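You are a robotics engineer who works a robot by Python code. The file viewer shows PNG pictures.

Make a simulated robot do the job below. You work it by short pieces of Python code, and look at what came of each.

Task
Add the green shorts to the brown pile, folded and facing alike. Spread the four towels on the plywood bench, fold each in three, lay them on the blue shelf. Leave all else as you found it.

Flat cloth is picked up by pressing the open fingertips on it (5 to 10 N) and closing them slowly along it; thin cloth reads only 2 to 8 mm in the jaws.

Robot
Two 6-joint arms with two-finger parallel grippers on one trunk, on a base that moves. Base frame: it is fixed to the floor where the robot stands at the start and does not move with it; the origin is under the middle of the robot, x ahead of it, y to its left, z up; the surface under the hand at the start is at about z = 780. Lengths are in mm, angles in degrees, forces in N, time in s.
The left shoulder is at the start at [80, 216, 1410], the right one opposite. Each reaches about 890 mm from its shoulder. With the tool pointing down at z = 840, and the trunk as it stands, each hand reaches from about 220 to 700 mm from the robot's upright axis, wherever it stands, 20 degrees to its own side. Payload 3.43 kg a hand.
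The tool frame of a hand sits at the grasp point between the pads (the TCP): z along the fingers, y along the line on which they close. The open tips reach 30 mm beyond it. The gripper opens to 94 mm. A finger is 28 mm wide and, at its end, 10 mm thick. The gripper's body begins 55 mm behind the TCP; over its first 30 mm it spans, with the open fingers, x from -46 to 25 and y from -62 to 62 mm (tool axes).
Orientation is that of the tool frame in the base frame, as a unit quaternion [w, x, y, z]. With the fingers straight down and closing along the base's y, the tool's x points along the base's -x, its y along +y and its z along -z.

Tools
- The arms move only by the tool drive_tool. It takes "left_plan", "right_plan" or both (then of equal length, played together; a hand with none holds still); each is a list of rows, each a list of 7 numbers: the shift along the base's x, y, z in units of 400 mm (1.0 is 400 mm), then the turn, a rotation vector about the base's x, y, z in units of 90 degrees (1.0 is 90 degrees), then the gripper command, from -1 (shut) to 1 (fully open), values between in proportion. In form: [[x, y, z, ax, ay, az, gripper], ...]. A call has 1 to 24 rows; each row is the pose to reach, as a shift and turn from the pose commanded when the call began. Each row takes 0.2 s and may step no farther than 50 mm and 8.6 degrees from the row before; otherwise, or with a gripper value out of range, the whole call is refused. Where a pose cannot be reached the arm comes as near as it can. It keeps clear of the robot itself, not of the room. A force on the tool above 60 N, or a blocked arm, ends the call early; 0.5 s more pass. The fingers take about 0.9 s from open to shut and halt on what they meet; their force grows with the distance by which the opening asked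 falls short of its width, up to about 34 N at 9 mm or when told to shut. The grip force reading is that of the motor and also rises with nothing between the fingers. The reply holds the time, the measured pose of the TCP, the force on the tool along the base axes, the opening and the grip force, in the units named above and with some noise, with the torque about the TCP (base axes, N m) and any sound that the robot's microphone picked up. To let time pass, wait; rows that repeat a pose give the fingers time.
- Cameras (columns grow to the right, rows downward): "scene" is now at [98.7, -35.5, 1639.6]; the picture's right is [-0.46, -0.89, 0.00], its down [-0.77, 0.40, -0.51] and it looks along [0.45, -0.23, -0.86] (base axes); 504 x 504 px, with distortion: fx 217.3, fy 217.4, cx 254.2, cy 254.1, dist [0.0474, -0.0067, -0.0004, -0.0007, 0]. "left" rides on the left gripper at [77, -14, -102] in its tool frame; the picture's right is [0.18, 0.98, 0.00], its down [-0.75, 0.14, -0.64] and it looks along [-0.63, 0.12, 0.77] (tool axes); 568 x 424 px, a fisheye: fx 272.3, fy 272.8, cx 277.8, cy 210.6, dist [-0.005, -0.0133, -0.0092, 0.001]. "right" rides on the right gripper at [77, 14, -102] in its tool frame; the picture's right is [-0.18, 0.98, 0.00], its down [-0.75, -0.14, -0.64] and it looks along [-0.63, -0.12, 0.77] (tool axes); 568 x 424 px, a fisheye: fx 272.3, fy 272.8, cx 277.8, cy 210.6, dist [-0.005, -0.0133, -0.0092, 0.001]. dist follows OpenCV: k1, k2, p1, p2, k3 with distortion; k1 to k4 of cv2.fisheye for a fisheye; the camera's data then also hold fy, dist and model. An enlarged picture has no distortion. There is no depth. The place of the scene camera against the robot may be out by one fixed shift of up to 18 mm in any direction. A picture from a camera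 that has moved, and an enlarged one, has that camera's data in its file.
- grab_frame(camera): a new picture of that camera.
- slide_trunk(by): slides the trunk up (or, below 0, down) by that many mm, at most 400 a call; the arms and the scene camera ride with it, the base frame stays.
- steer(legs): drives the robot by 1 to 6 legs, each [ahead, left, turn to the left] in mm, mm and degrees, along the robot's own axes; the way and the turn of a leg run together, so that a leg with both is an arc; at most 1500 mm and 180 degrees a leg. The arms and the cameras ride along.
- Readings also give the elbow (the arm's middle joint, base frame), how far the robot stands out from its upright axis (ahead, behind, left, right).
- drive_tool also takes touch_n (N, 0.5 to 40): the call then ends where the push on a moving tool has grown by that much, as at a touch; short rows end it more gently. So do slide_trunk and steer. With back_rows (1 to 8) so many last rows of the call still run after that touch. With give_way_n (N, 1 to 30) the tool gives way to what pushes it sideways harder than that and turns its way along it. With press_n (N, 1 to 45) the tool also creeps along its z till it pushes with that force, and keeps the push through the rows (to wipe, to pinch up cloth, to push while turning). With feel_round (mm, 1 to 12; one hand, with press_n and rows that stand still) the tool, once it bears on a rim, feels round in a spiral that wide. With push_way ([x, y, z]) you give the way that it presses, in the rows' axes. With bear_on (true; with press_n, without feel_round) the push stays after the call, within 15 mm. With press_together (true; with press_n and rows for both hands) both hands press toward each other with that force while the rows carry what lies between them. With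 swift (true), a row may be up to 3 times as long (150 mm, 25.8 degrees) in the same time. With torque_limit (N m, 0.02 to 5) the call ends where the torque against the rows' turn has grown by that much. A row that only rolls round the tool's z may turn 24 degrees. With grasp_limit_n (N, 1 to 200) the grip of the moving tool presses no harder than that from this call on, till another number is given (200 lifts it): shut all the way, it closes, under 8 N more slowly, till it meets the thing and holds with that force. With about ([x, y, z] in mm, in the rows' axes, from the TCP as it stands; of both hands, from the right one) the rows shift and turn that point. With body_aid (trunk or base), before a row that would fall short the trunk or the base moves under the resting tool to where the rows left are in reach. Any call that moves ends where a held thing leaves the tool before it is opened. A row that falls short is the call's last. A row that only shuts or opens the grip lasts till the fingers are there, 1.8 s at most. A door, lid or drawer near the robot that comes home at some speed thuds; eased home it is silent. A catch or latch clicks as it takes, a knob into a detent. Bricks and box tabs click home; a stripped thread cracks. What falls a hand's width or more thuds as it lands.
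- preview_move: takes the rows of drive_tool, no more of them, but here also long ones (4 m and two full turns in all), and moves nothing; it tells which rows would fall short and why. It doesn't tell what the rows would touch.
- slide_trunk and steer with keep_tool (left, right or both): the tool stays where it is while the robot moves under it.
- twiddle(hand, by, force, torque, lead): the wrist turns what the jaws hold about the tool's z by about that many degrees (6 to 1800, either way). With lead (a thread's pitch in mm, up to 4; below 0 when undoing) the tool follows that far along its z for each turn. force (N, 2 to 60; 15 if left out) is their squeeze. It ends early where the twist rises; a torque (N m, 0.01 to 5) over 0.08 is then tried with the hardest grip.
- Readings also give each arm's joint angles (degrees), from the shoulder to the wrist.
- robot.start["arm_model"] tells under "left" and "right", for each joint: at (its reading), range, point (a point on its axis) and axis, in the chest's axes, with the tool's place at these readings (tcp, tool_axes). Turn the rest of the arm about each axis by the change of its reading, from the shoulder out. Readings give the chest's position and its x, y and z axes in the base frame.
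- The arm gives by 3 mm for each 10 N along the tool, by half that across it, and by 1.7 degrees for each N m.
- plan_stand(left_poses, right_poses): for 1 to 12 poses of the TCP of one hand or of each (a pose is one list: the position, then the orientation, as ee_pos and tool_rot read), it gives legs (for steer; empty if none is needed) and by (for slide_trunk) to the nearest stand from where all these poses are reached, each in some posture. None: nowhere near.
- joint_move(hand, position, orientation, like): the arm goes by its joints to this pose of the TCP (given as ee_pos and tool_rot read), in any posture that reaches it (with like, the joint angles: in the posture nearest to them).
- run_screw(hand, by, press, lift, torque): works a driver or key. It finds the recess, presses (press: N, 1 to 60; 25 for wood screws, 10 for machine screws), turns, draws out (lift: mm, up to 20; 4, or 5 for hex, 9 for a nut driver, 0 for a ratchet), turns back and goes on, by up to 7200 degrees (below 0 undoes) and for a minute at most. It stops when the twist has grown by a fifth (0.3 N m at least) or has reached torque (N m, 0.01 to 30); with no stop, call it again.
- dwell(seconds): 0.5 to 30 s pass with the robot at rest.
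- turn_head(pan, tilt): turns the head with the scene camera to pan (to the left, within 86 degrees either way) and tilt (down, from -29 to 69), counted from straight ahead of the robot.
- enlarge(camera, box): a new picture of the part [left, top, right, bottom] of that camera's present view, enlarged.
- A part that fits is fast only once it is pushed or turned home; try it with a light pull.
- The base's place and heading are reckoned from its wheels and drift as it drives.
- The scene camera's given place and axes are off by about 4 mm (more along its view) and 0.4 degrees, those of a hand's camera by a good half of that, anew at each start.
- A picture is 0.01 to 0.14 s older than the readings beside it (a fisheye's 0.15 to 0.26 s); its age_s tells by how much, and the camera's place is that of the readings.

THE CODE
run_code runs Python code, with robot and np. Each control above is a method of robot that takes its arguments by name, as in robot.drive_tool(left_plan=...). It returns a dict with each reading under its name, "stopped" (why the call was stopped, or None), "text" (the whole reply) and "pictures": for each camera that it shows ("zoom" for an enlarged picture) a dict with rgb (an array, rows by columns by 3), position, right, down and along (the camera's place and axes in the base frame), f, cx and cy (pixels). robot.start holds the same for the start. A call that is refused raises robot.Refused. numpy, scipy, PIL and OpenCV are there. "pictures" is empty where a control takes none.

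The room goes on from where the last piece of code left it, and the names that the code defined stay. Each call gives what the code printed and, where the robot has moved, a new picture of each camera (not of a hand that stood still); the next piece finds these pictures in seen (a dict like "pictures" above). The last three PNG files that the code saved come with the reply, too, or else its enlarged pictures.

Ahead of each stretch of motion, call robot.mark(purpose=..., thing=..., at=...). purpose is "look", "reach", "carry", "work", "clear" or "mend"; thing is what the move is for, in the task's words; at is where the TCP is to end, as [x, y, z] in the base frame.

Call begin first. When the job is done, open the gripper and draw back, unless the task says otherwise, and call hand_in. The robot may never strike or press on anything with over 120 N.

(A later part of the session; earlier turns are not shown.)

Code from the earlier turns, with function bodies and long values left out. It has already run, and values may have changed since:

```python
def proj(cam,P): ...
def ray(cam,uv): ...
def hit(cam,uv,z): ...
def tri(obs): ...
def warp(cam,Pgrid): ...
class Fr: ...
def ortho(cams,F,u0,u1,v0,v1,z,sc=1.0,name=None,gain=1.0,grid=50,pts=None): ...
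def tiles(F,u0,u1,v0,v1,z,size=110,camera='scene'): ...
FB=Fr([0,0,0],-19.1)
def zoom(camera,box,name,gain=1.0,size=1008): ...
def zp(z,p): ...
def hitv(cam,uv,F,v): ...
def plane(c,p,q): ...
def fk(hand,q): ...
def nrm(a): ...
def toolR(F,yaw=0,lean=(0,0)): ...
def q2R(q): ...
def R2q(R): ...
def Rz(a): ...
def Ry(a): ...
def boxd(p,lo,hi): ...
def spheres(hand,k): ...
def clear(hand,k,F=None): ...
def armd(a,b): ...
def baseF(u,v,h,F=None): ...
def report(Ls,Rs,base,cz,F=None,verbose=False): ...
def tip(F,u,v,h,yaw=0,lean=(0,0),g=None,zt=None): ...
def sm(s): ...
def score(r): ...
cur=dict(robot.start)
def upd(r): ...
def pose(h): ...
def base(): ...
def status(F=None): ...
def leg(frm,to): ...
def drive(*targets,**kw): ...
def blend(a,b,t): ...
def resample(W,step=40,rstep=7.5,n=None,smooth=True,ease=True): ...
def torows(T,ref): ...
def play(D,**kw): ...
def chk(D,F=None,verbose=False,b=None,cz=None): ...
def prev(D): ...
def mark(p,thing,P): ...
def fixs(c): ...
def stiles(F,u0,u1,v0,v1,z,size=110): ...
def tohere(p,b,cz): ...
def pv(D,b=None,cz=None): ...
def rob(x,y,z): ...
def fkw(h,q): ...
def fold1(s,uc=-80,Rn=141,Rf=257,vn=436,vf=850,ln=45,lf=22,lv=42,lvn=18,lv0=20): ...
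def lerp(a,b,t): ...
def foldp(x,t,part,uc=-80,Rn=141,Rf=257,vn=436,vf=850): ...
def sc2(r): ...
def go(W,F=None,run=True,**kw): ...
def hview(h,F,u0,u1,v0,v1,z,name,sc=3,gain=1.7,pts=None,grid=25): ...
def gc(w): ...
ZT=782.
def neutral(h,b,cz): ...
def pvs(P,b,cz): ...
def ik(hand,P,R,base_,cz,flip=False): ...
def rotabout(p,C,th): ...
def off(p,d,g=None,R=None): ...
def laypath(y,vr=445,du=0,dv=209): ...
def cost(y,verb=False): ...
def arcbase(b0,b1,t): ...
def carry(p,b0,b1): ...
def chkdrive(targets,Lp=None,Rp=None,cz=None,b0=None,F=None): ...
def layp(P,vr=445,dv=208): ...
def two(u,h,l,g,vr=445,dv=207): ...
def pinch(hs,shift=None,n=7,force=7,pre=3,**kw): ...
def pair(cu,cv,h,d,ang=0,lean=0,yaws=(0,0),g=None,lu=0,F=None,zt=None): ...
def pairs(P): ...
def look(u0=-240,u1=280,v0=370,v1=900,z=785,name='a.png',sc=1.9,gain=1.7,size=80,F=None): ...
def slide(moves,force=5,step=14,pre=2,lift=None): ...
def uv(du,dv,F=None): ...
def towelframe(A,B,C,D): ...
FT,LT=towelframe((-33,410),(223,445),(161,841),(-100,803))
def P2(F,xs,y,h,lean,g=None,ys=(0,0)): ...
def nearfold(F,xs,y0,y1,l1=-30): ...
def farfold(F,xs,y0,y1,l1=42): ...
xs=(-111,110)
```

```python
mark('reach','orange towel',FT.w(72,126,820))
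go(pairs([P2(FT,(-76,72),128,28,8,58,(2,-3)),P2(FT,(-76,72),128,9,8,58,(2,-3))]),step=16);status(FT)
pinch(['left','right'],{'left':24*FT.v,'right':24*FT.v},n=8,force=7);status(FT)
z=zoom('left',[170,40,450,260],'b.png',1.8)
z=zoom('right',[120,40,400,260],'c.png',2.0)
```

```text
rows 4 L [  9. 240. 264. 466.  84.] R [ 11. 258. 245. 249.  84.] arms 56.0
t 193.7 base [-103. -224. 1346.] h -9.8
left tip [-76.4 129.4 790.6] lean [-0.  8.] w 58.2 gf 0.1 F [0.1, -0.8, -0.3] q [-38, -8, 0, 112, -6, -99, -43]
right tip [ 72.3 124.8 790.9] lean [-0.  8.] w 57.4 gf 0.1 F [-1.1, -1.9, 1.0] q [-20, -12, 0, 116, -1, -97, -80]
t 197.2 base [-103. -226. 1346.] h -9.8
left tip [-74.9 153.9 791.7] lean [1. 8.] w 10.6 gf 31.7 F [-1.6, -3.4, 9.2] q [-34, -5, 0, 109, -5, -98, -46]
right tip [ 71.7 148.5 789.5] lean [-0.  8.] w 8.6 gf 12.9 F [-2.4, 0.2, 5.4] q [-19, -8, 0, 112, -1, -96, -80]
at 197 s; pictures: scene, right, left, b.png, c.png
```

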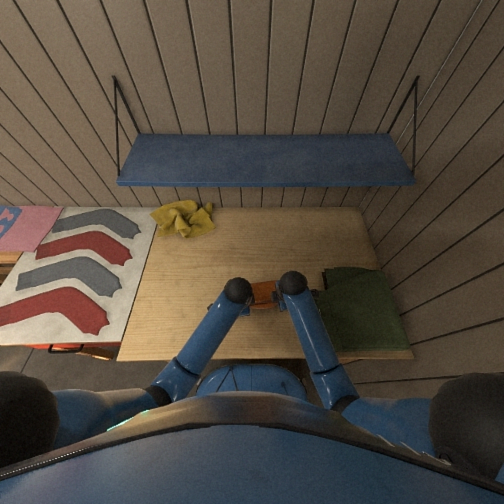

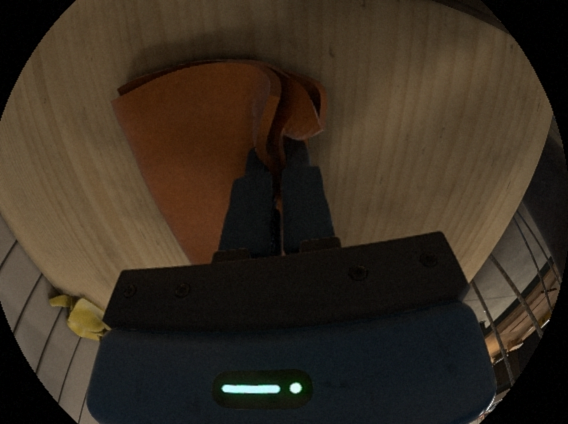

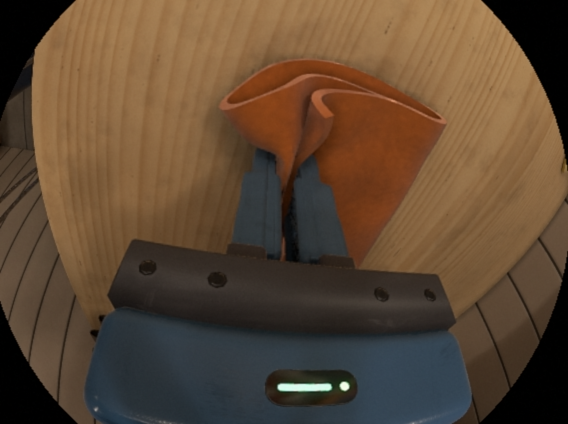

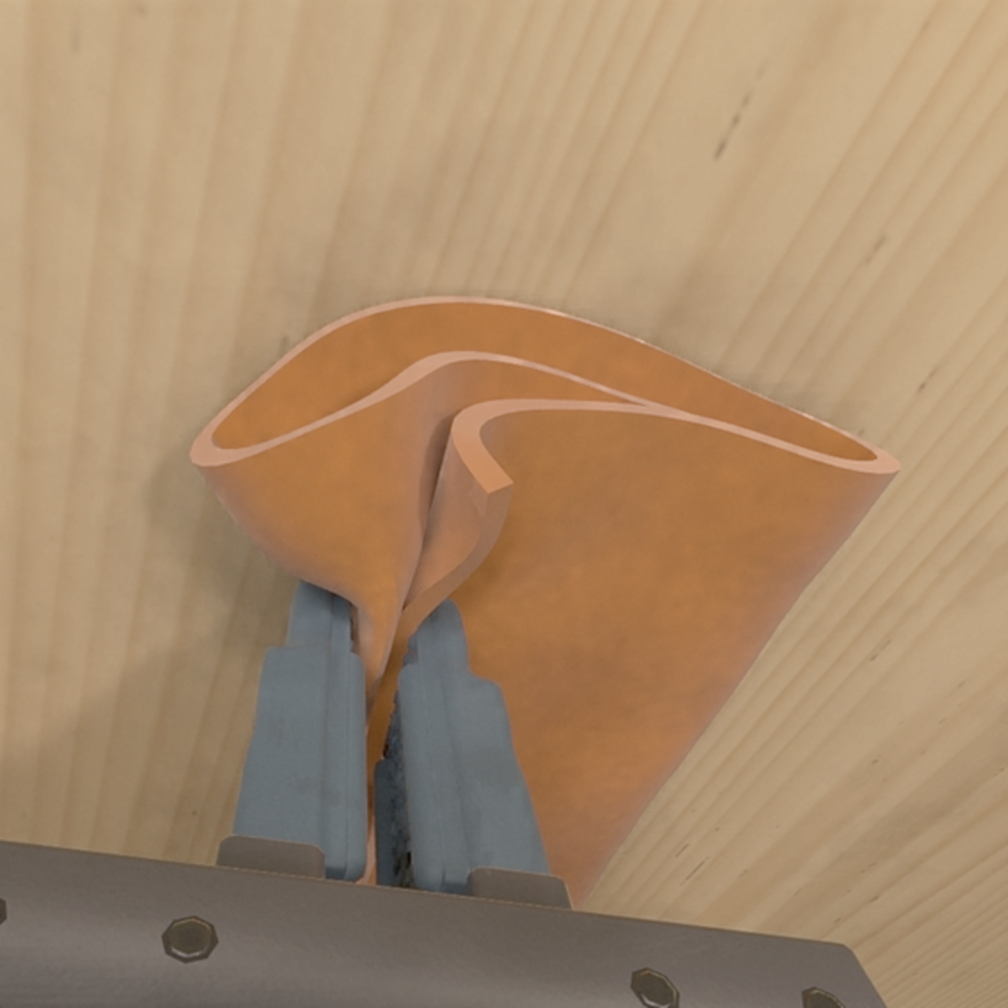

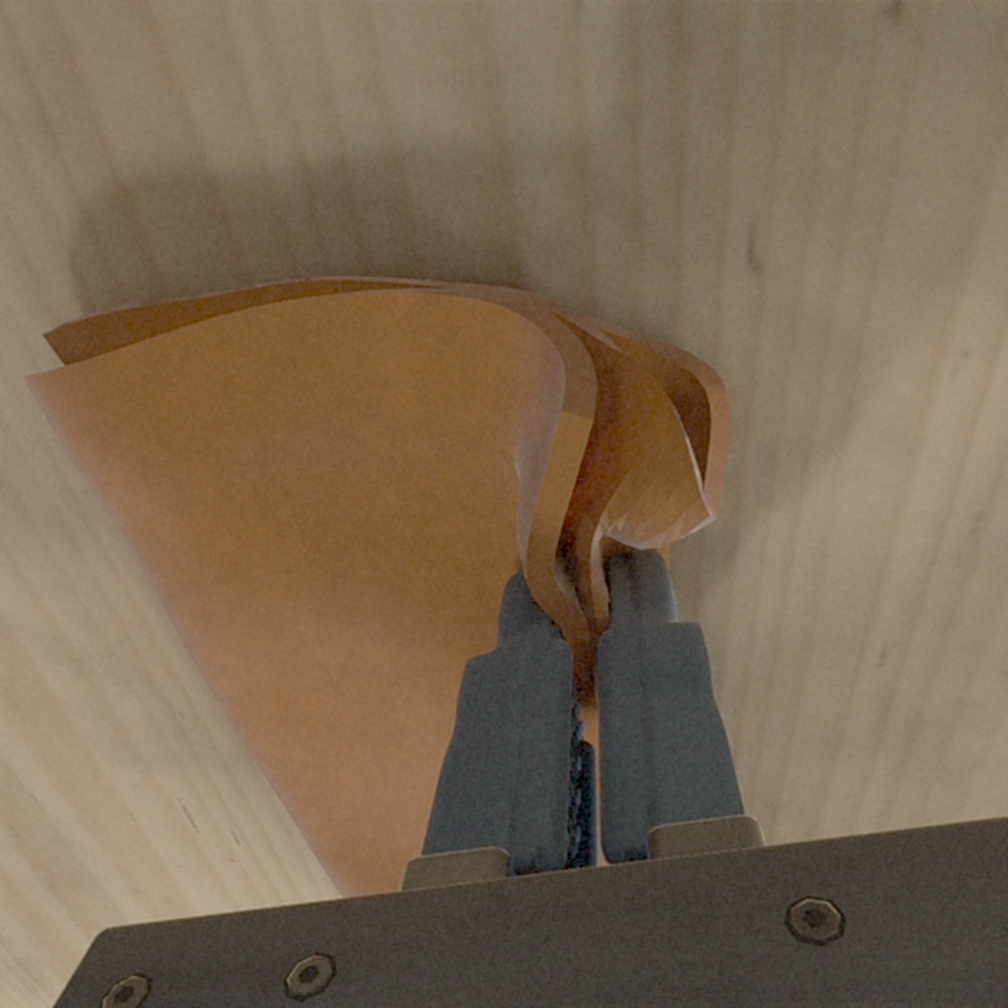

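```python
def clear(hand,k,F=None):
    F=FB if F is None or F is not FX else F
    sp=spheres(hand,k);p=FB.l(sp[:,:3]);r=sp[:,3]
    sh=(boxd(p,(-365,832,1118),(530,1100,1138))-r)[2:].min()
    rods=np.array([(u,850+230*t,1138+150*t) for u in(-355,520) for t in np.linspace(0,1,12)])
    sh=min(sh,(np.linalg.norm(p[:,None]-rods[None],axis=-1)-r[:,None]-4).min())
    wall=min((562-p[:,0]-r).min(),(1085-p[:,1]-r).min())
    be=(boxd(p,(-1100,395,0),(560,1080,ZT))-r)[2:].min()
    return sh,wall,be
FX=None
zA=fixs(robot.enlarge(camera='scene',box=[100,110,200,210])['pictures']['zoom']);zB=fixs(robot.enlarge(camera='scene',box=[340,110,440,210])['pictures']['zoom'])
mark('carry','orange towel',FB.w(74,970,1180))
upd(robot.slide_trunk(by=155));status()
def PB(cu,y,z,lean,d=147,g=None,ang=0): return pair(cu,y,z-ZT,d,ang,lean,(-90,90),g)
go(pairs([PB(50,640,1080,25,ang=5),PB(15,740,1270,42),PB(0,880,1285,48)]),step=35,rstep=5);status()
z=zoom('scene',[170,140,330,300],'a.png',1.6)
z=zoom('left',[100,0,520,300],'b.png',1.8)
z=zoom('right',[50,0,470,300],'c.png',2.0)
```

```text
t 199.6 base [  30.  190. 1500.] h -0.5
left tip [ -5.  567.8 941.7] lean [-1.  8.] w 9.8 gf 29.9 F [-1.0, -0.7, 0.2] q [-34, -5, 0, 109, -5, -98, -46]
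right tip [141.8 587.  941.3] lean [-2.  7.] w 8.5 gf 11.3 F [-0.3, 0.2, 0.0] q [-19, -8, 0, 111, -1, -96, -80]
rows 15 L [  4. 232. 171. 200. 248.] R [  4. 211. 171. 200. 248.] arms 55.0
t 203.4 base [  30.  189. 1500.] h -0.5
left tip [ -74.1  879.1 1285.3] lean [-0. 48.] w 9.4 gf 29.2 F [0.4, -1.9, -2.3] q [-14, 32, 0, 110, -11, -96, -81]
right tip [  74.   879.6 1285.6] lean [ 0. 48.] w 8.3 gf 11.1 F [-0.7, 0.0, 0.7] q [-22, 35, 0, 105, -16, -94, -76]
at 204 s; pictures: scene, right, left, a.png, b.png, c.png
```

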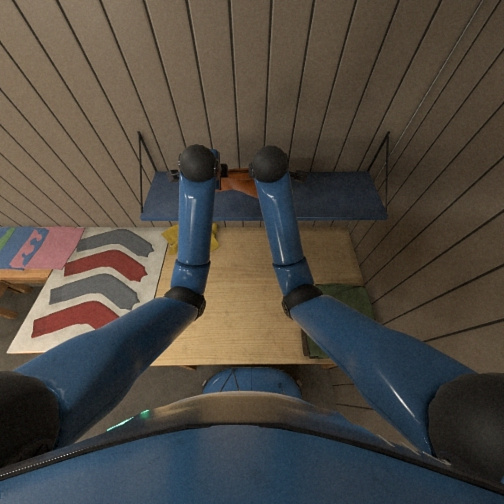

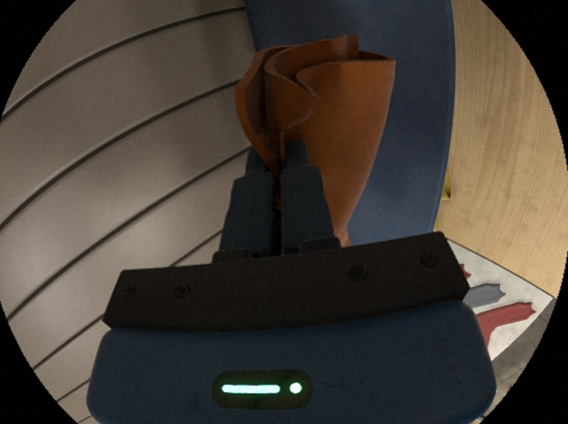

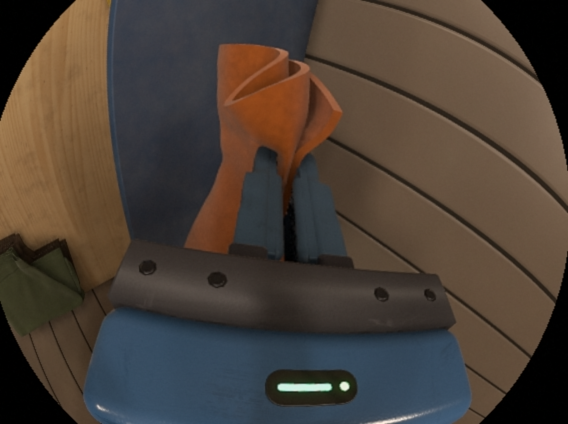

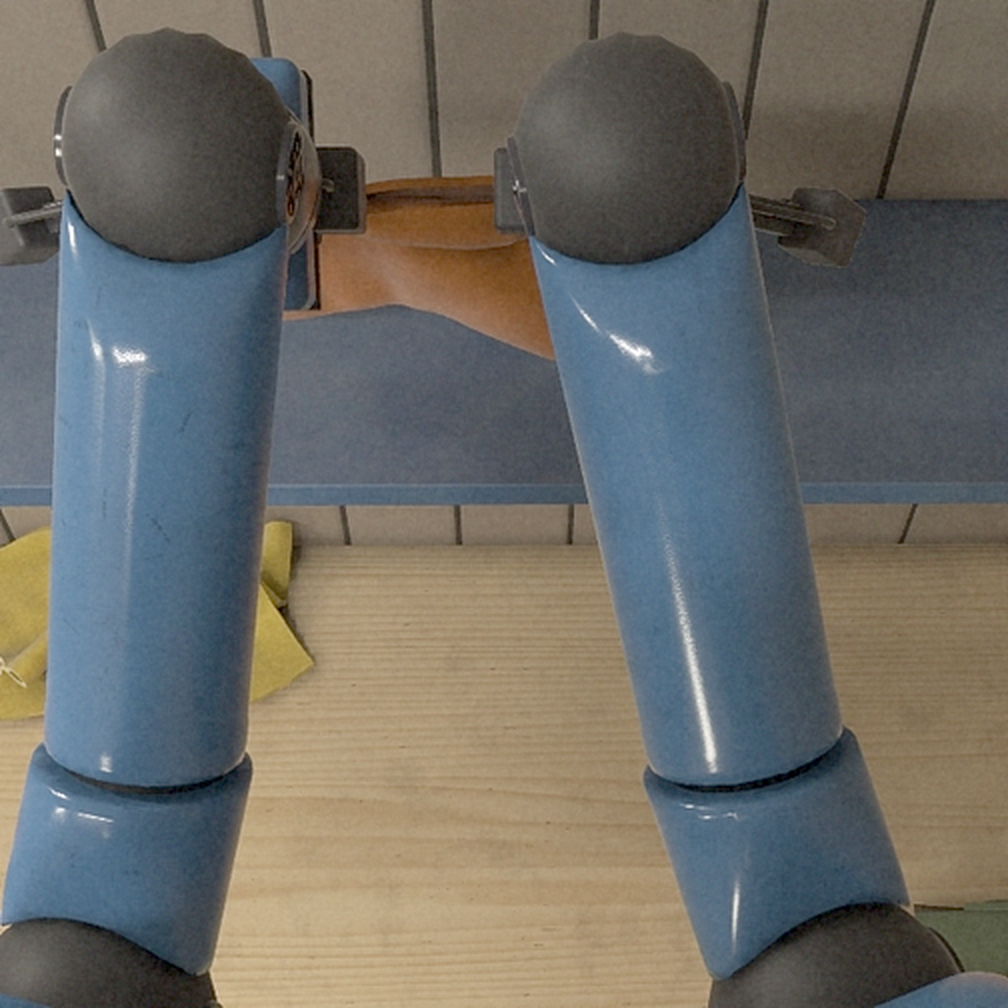

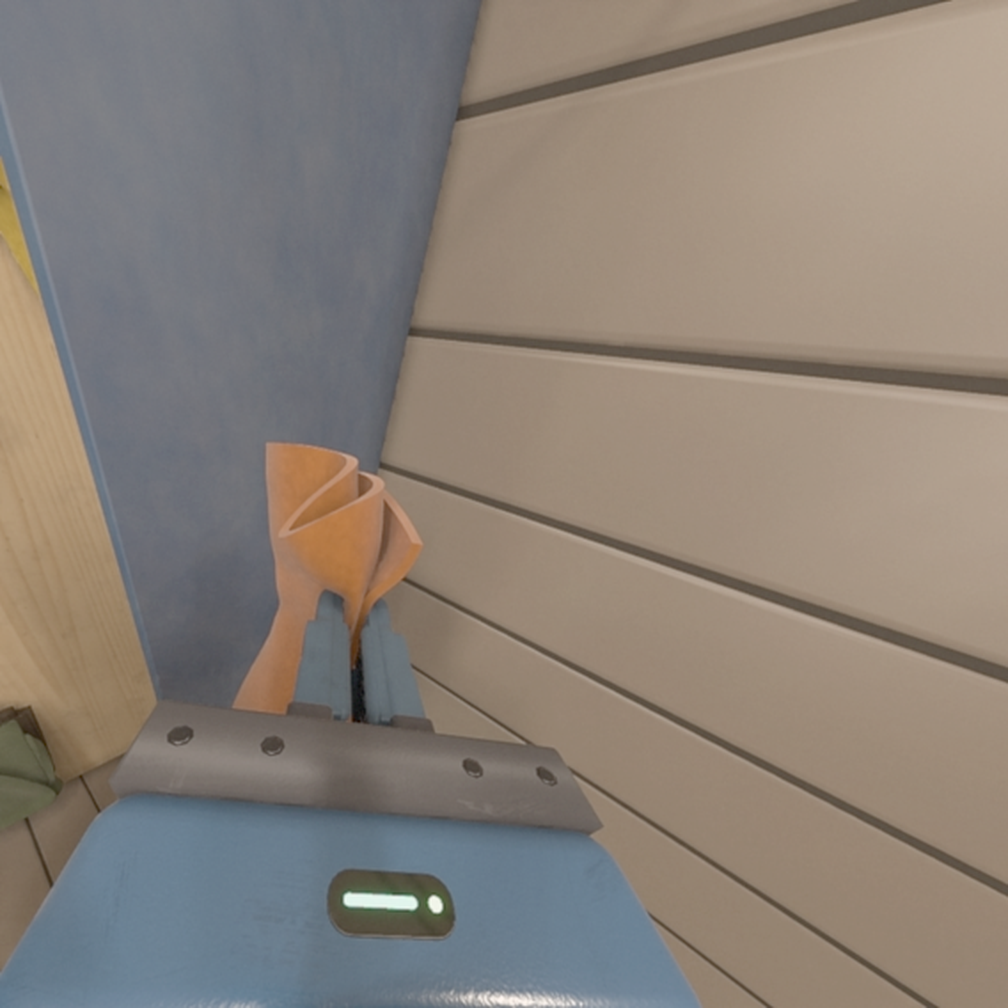

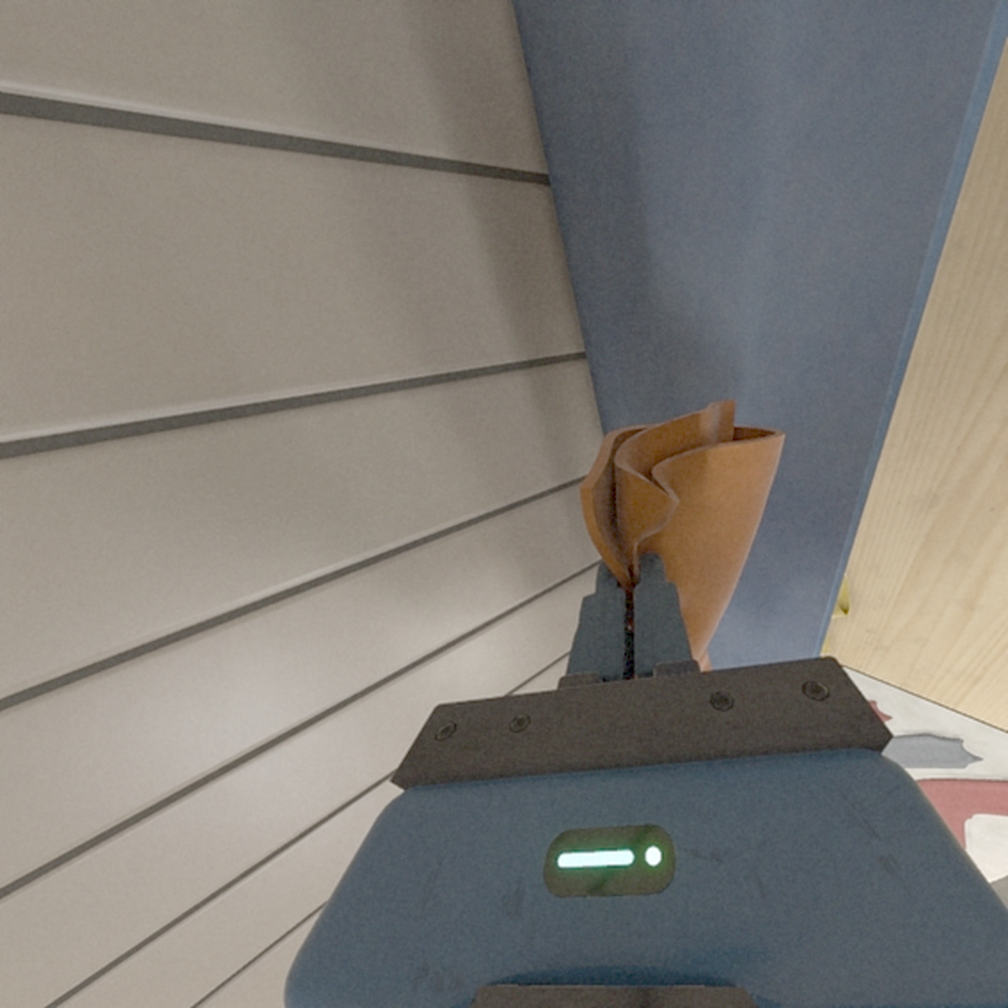

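```python
zs=fixs(zoom('scene',[170,140,330,300],'a.png',1.6));zl=zoom('left',[100,0,520,300],'b.png',1.8);zr=zoom('right',[50,0,470,300],'c.png',2.0)
def edge(obs):
    A=[];B=[]
    for c,p in obs:
        d=ray(c,zp(c,p));o=FB.l(c['position'])[1:];d=nrm([d@FB.v,d[2]]);n=np.array([-d[1],d[0]]);A.append(n);B.append(n@o)
    x=np.linalg.lstsq(np.array(A),np.array(B),rcond=None)[0];return x.round(),(np.array(A)@x-B).round()
print('front',edge([(zs,(450,485)),(zs,(900,483)),(zl,(45,255)),(zl,(130,575)),(zr,(965,100)),(zr,(868,480))]))
print('back',edge([(zs,(900,199)),(zs,(980,199)),(zl,(457,120)),(zl,(408,335)),(zr,(550,183)),(zr,(586,355))]))
import os
for f in('a.png','b.png','c.png'): os.remove(f)
```

```text
front (array([ 829., 1147.]), array([-0.,  0., -3., -3.,  0.,  5.]))
back (array([1099., 1126.]), array([-1., -1., -2., -1.,  3.,  3.]))
at 204 s; pictures: 586_zoom.png, 587_zoom.png, 588_zoom.png
```

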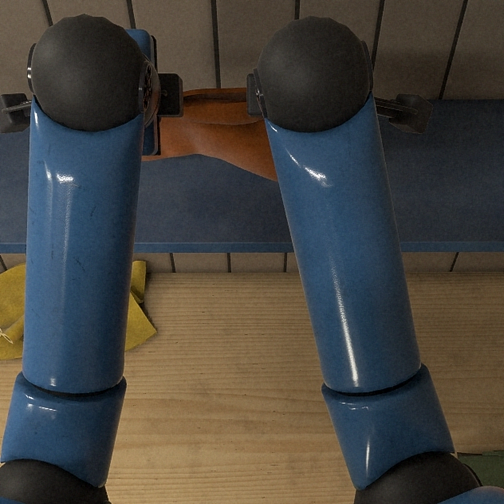

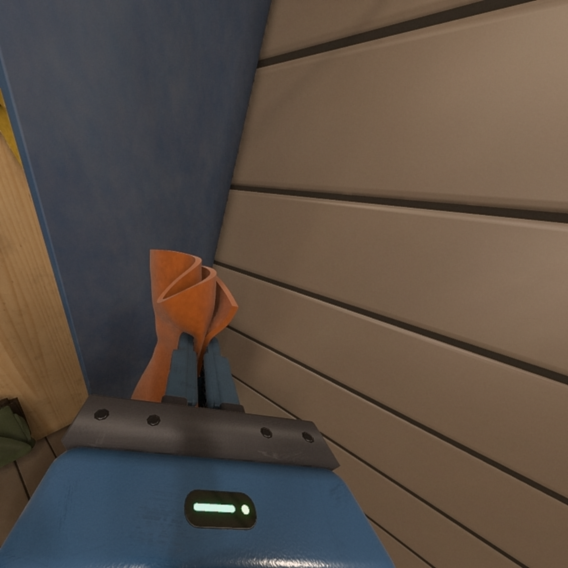

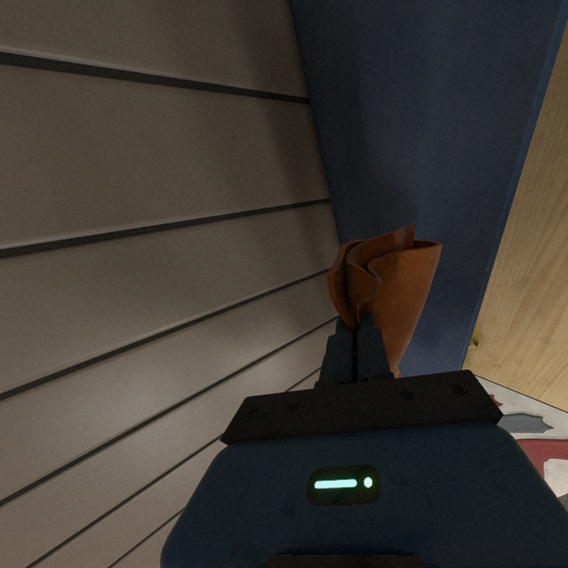

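```python
ZS=1145.
go(pairs([PB(0,1000,ZS+135,55),PB(0,1054,ZS+122,56),PB(0,1055,ZS+100,55),PB(0,1035,ZS+80,52),PB(0,1000,ZS+52,46),PB(0,972,ZS+28,42)]),step=22,rstep=5);status()
z=zoom('scene',[170,140,330,300],'a.png',1.6)
z=zoom('left',[100,0,520,300],'b.png',1.8)
z=zoom('right',[50,0,470,300],'c.png',2.0)
```

```text
rows 15 L [ 22.  74.  61.  27. 381.] R [ 23.  56.  61.  27. 391.] arms 55.0
t 207.4 base [  30.  190. 1500.] h -0.5
left tip [ -72.8  973.2 1172.4] lean [ 0. 42.] w 9.4 gf 28.8 F [0.5, -1.0, -1.7] q [-11, 38, 0, 78, -8, -75, -80]
right tip [  72.8  972.2 1172.8] lean [-0. 42.] w 8.3 gf 10.9 F [1.0, -1.5, 1.3] q [-18, 41, 0, 73, -12, -73, -73]
at 207 s; pictures: scene, right, left, a.png, b.png, c.png
```

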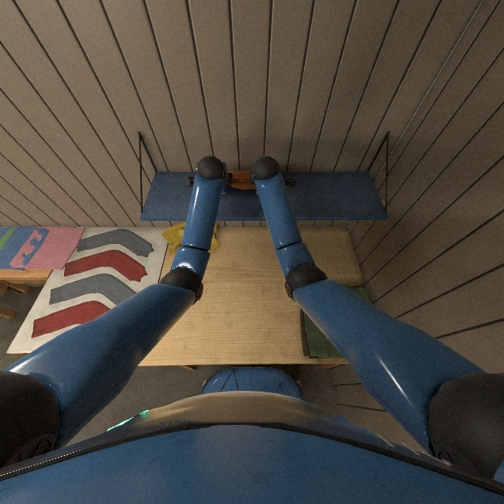

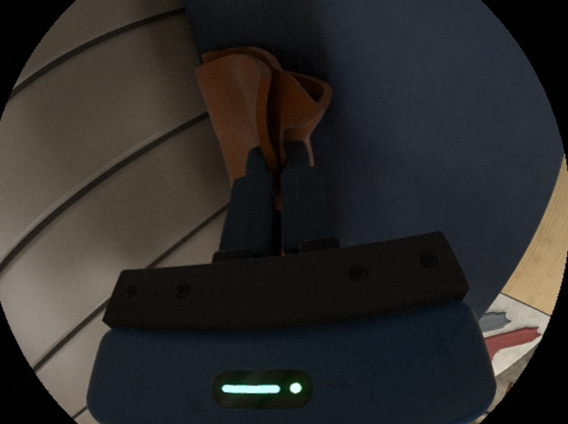

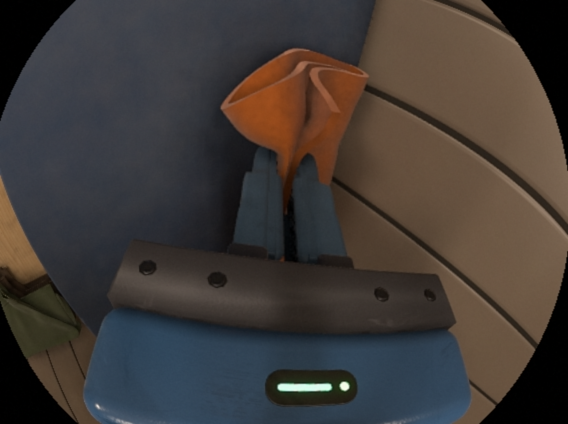

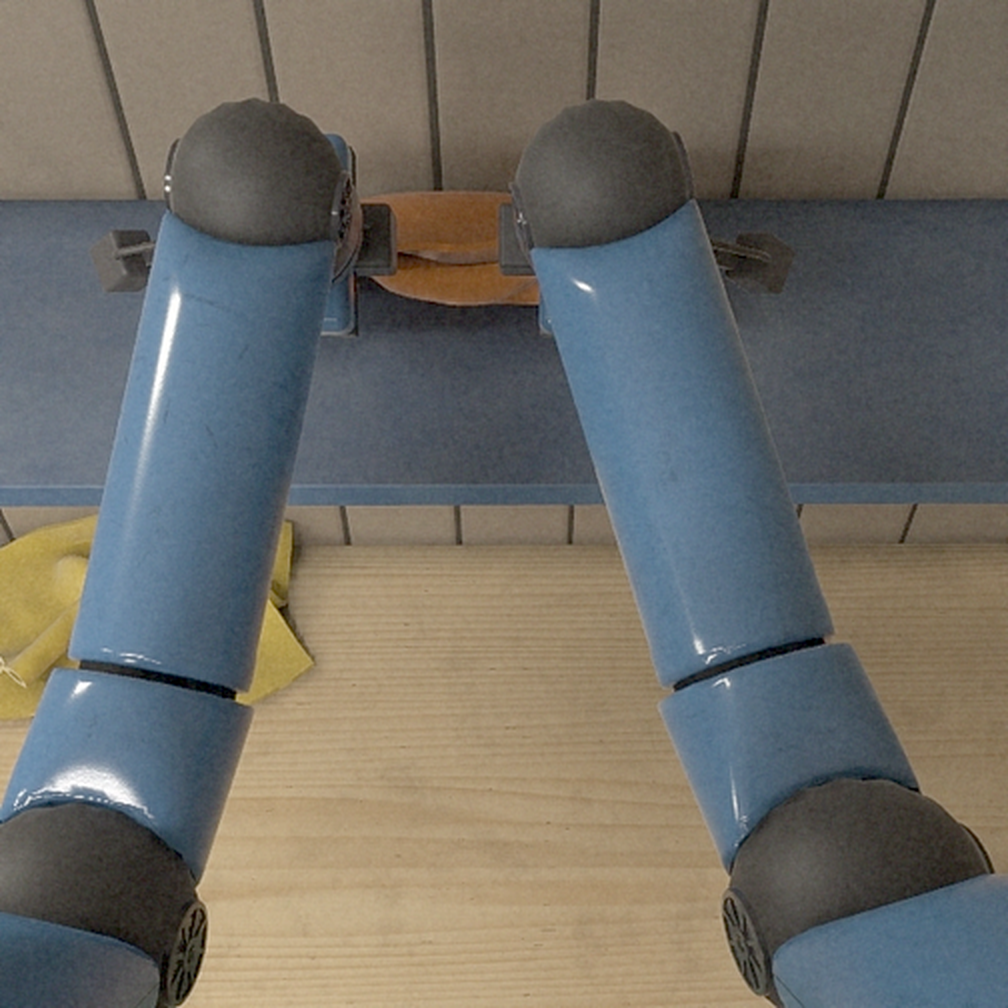

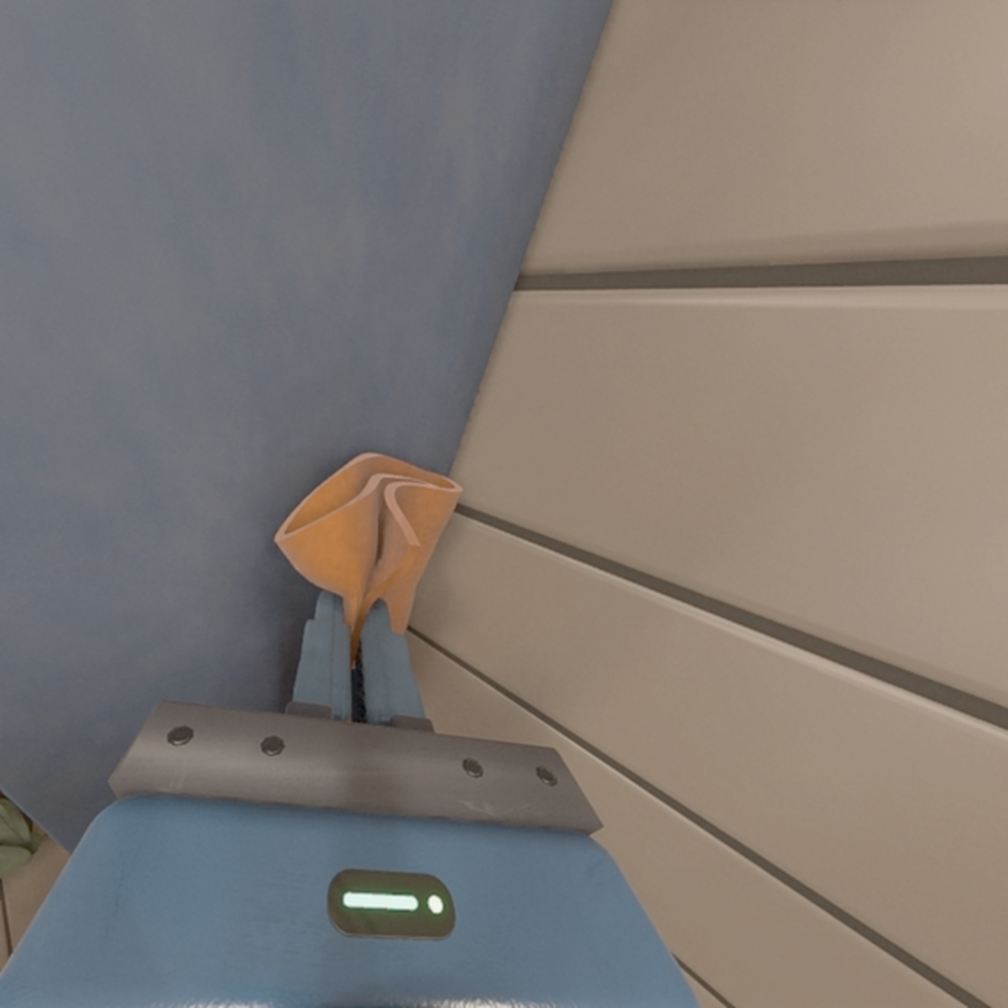

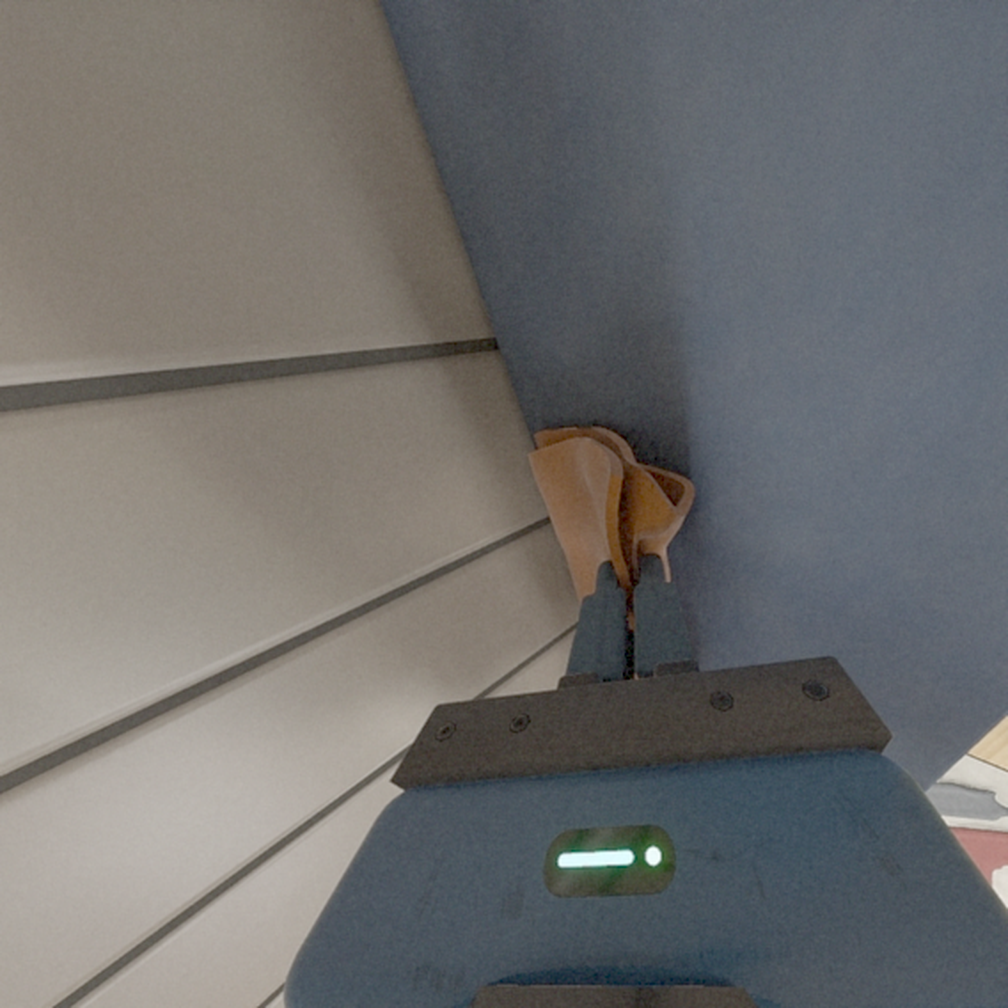

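```python
mark('clear','orange towel',FB.w(74,760,1250))
D=resample(pairs([PB(0,970,ZS+20,42)]),n=2,ease=False);play(D)
play(resample(pairs([PB(0,970,ZS+23,42,g=30)]),n=3,ease=False));status()
go(pairs([PB(0,958,ZS+23,38,g=30),PB(0,935,ZS+22,34,g=30),PB(0,905,ZS+23,34,g=30),PB(0,860,ZS+60,36,200,g=36),PB(0,790,ZS+80,38,380,g=40)]),step=20);status()
look(-260,260,800,1130,z=ZS+8,name='a.png',sc=2)
z=zoom('scene',[190,150,290,230],'b.png',1.6)
```

```text
t 209.1 base [  30.  190. 1500.] h -0.5
left tip [ -73.4  970.3 1167.5] lean [-0. 42.] w 30.4 gf 0.0 F [0.6, -2.5, -4.2] q [-11, 38, 0, 78, -8, -75, -79]
right tip [  73.   969.8 1168. ] lean [ 0. 42.] w 30.4 gf 0.1 F [-0.9, -1.5, -0.6] q [-18, 41, 0, 72, -12, -73, -73]
rows 13 L [  8. 112.  61. 119. 337.] R [  9.  94.  61. 119. 339.] arms 55.0
t 212.2 base [  30.  190. 1500.] h -0.5
left tip [-190.4  788.8 1225.6] lean [ 0. 38.] w 38.4 gf 0.1 F [1.2, -2.6, -2.5] q [1, 20, 0, 125, 1, -107, -90]
right tip [ 190.5  789.1 1225.2] lean [-0. 38.] w 38.4 gf 0.0 F [1.0, 1.0, -0.4] q [-9, 21, 0, 123, -5, -106, -85]
at 212 s; pictures: scene, right, left, a.png, b.png
```

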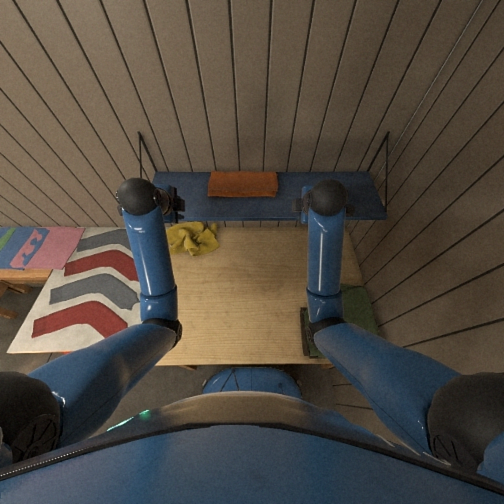

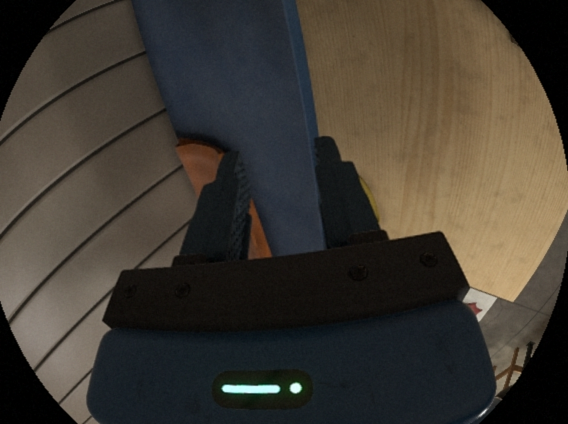

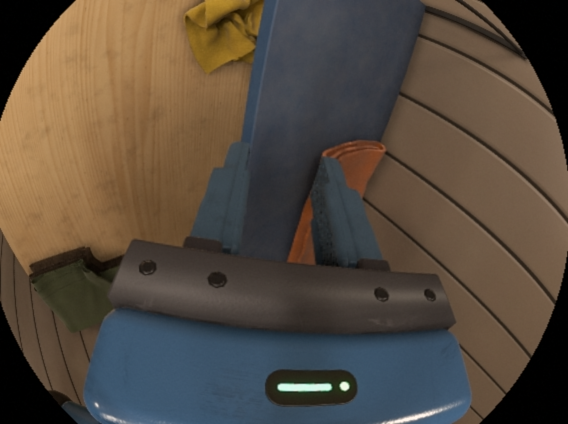

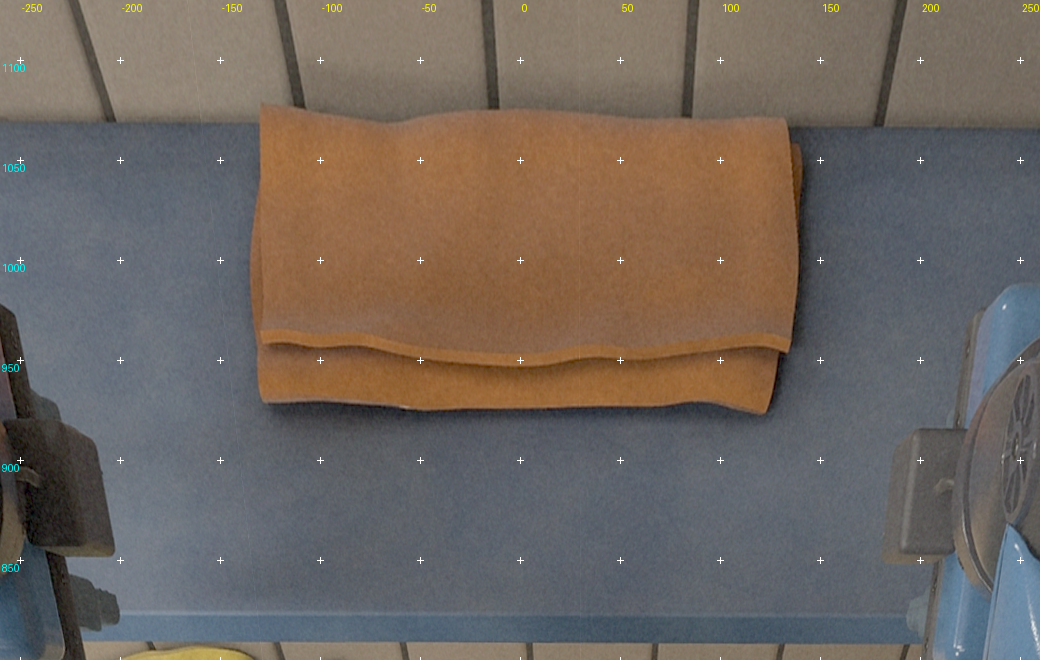

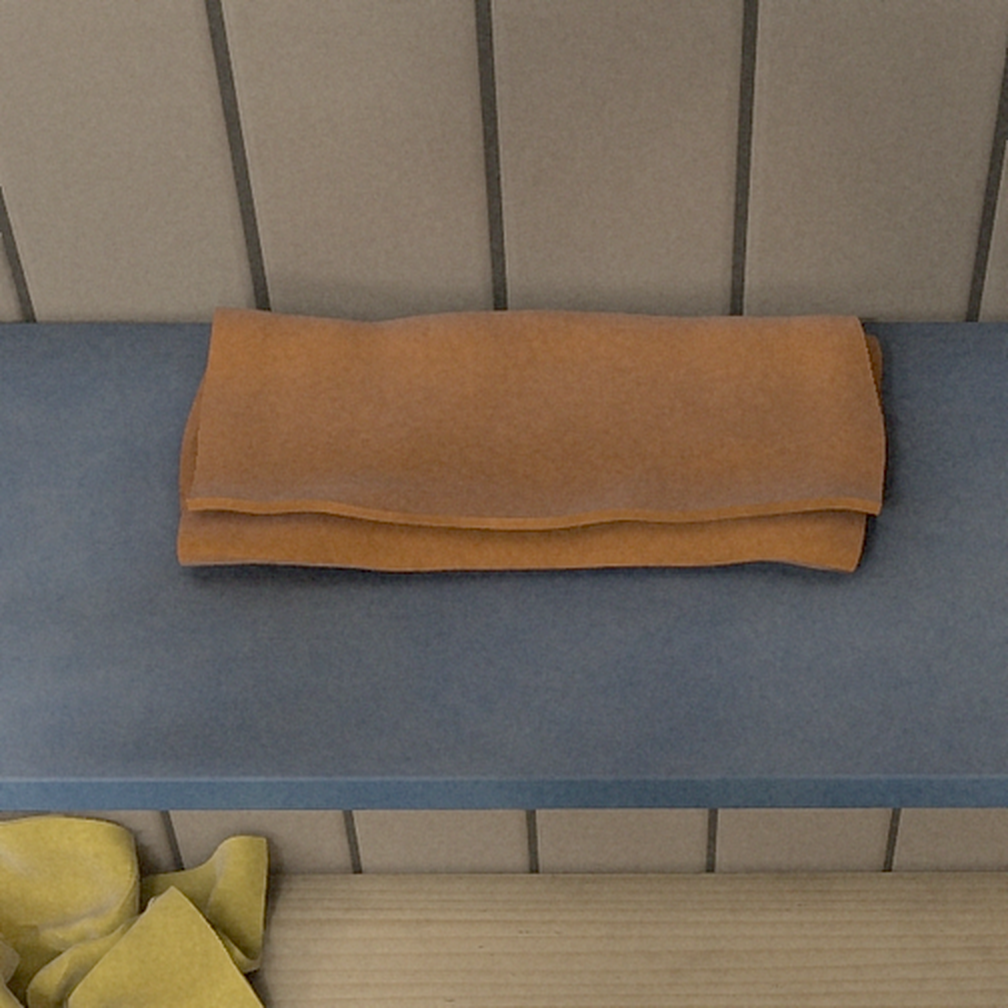

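```python
look(-500,-80,850,1150,z=790,name='a.png',sc=2.4,size=60)
z=zoom('scene',[158,212,226,268],'b.png',1.6)
z=zoom('left',[160,0,300,100],'c.png',1.6)
```

```text
at 212 s; pictures: a.png, b.png, c.png
```

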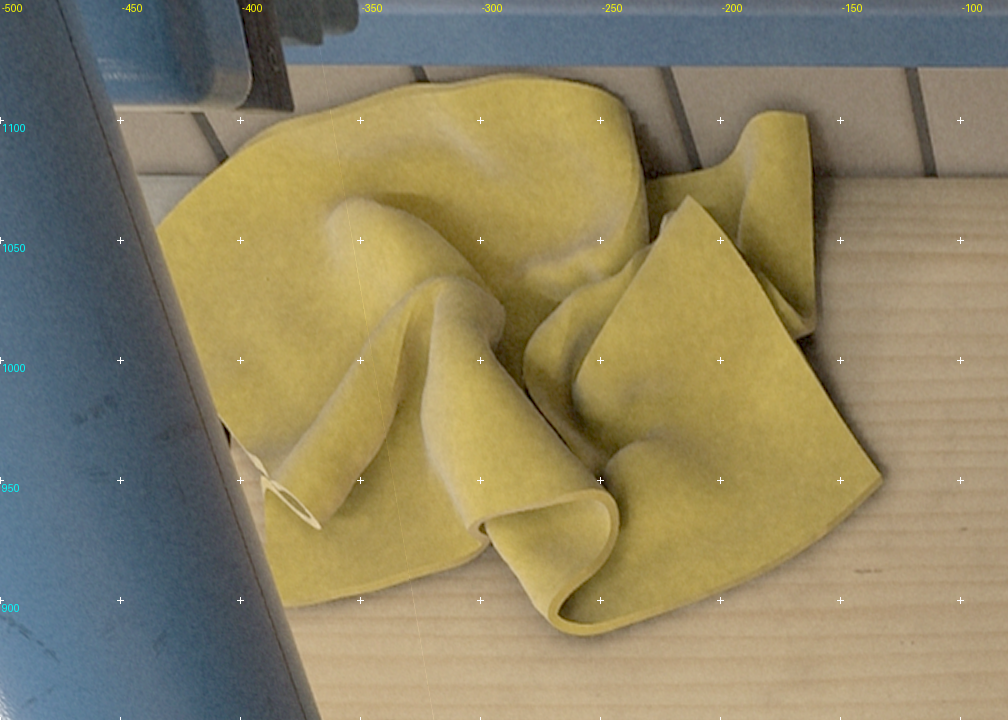

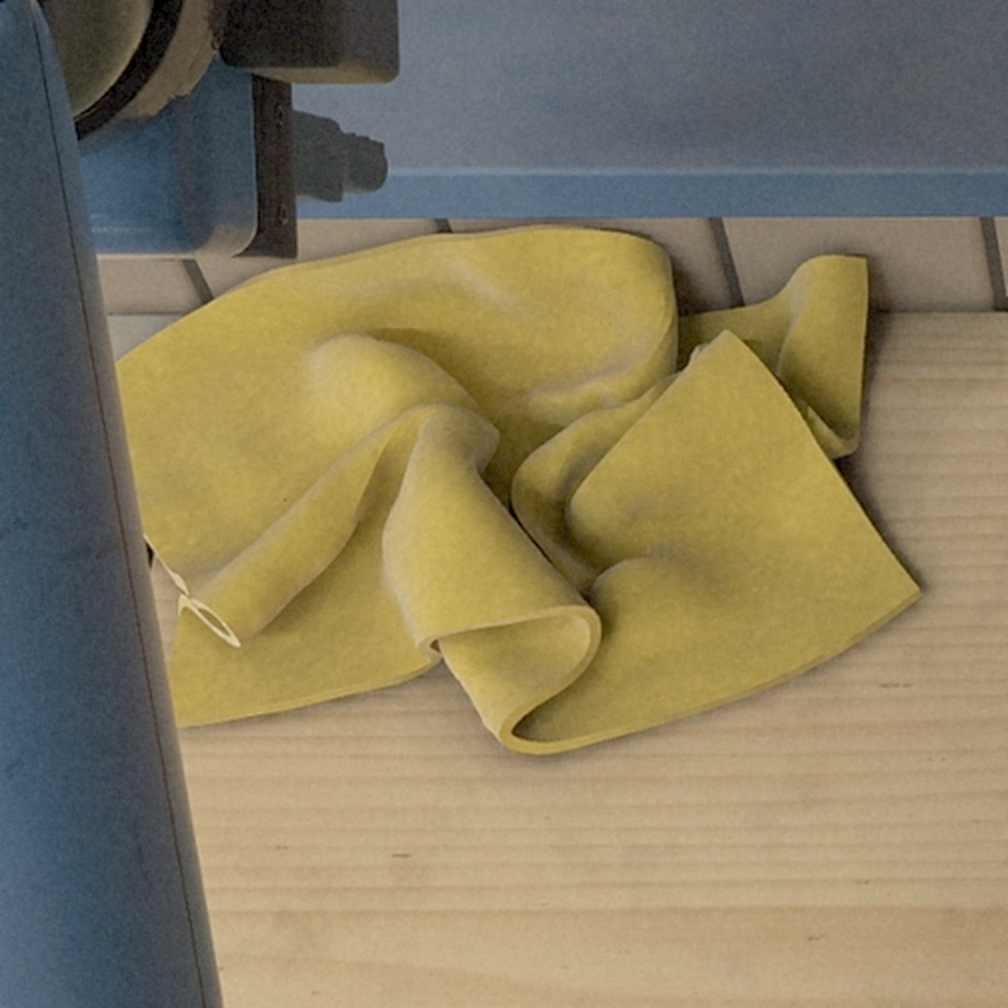

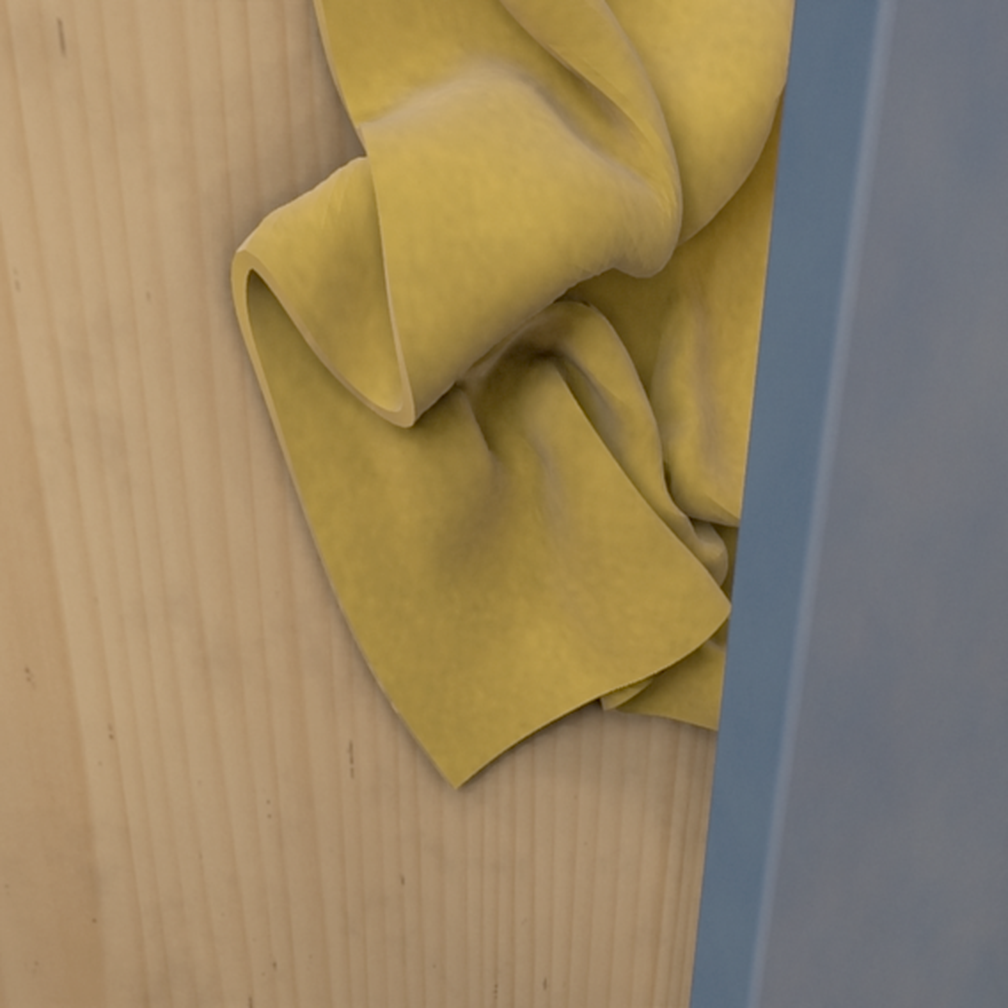

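```python
mark('reach','yellow towel',FB.w(-152,955,815))
go({'left':[tip(FB,-180,745,390,-60,(0,35),44),tip(FB,-165,760,270,-10,(0,30),44)],
    'right':[tip(FB,190,730,390,80,(0,33),36),tip(FB,170,640,290,80,(0,18),36)]},step=40);
upd(robot.slide_trunk(by=-180))
go({'left':[tip(FB,-155,900,60,0,(0,30),44),tip(FB,-150,958,35,0,(0,30),44)]},step=35);status()
hview('left',FB,-240,-80,890,1050,784,'a.png',sc=6)
z=zoom('left',[130,40,450,260],'b.png',1.6)
```

```text
rows 12 L [  9. 239.  75. 295. 311.] R [  6. 297. 155. 260. 311.] arms 228.0
rows 7 L [ 29.  40.  45. 118.  89.] R [  6. 313. 180. 260. 146.] arms 230.0
t 219.7 base [  30.  190. 1320.] h -0.5
left tip [-149.7  958.2  816.7] lean [-0. 30.] w 42.4 gf 0.0 F [0.3, -0.4, -1.0] q [-3, 38, 0, 52, -2, -60, 4]
right tip [169.9 640.4 892. ] lean [ 0. 18.] w 35.4 gf 0.0 F [0.7, -0.4, 1.0] q [-15, -1, 0, 127, -5, -109, -68]
at 220 s; pictures: scene, right, left, a.png, b.png
```

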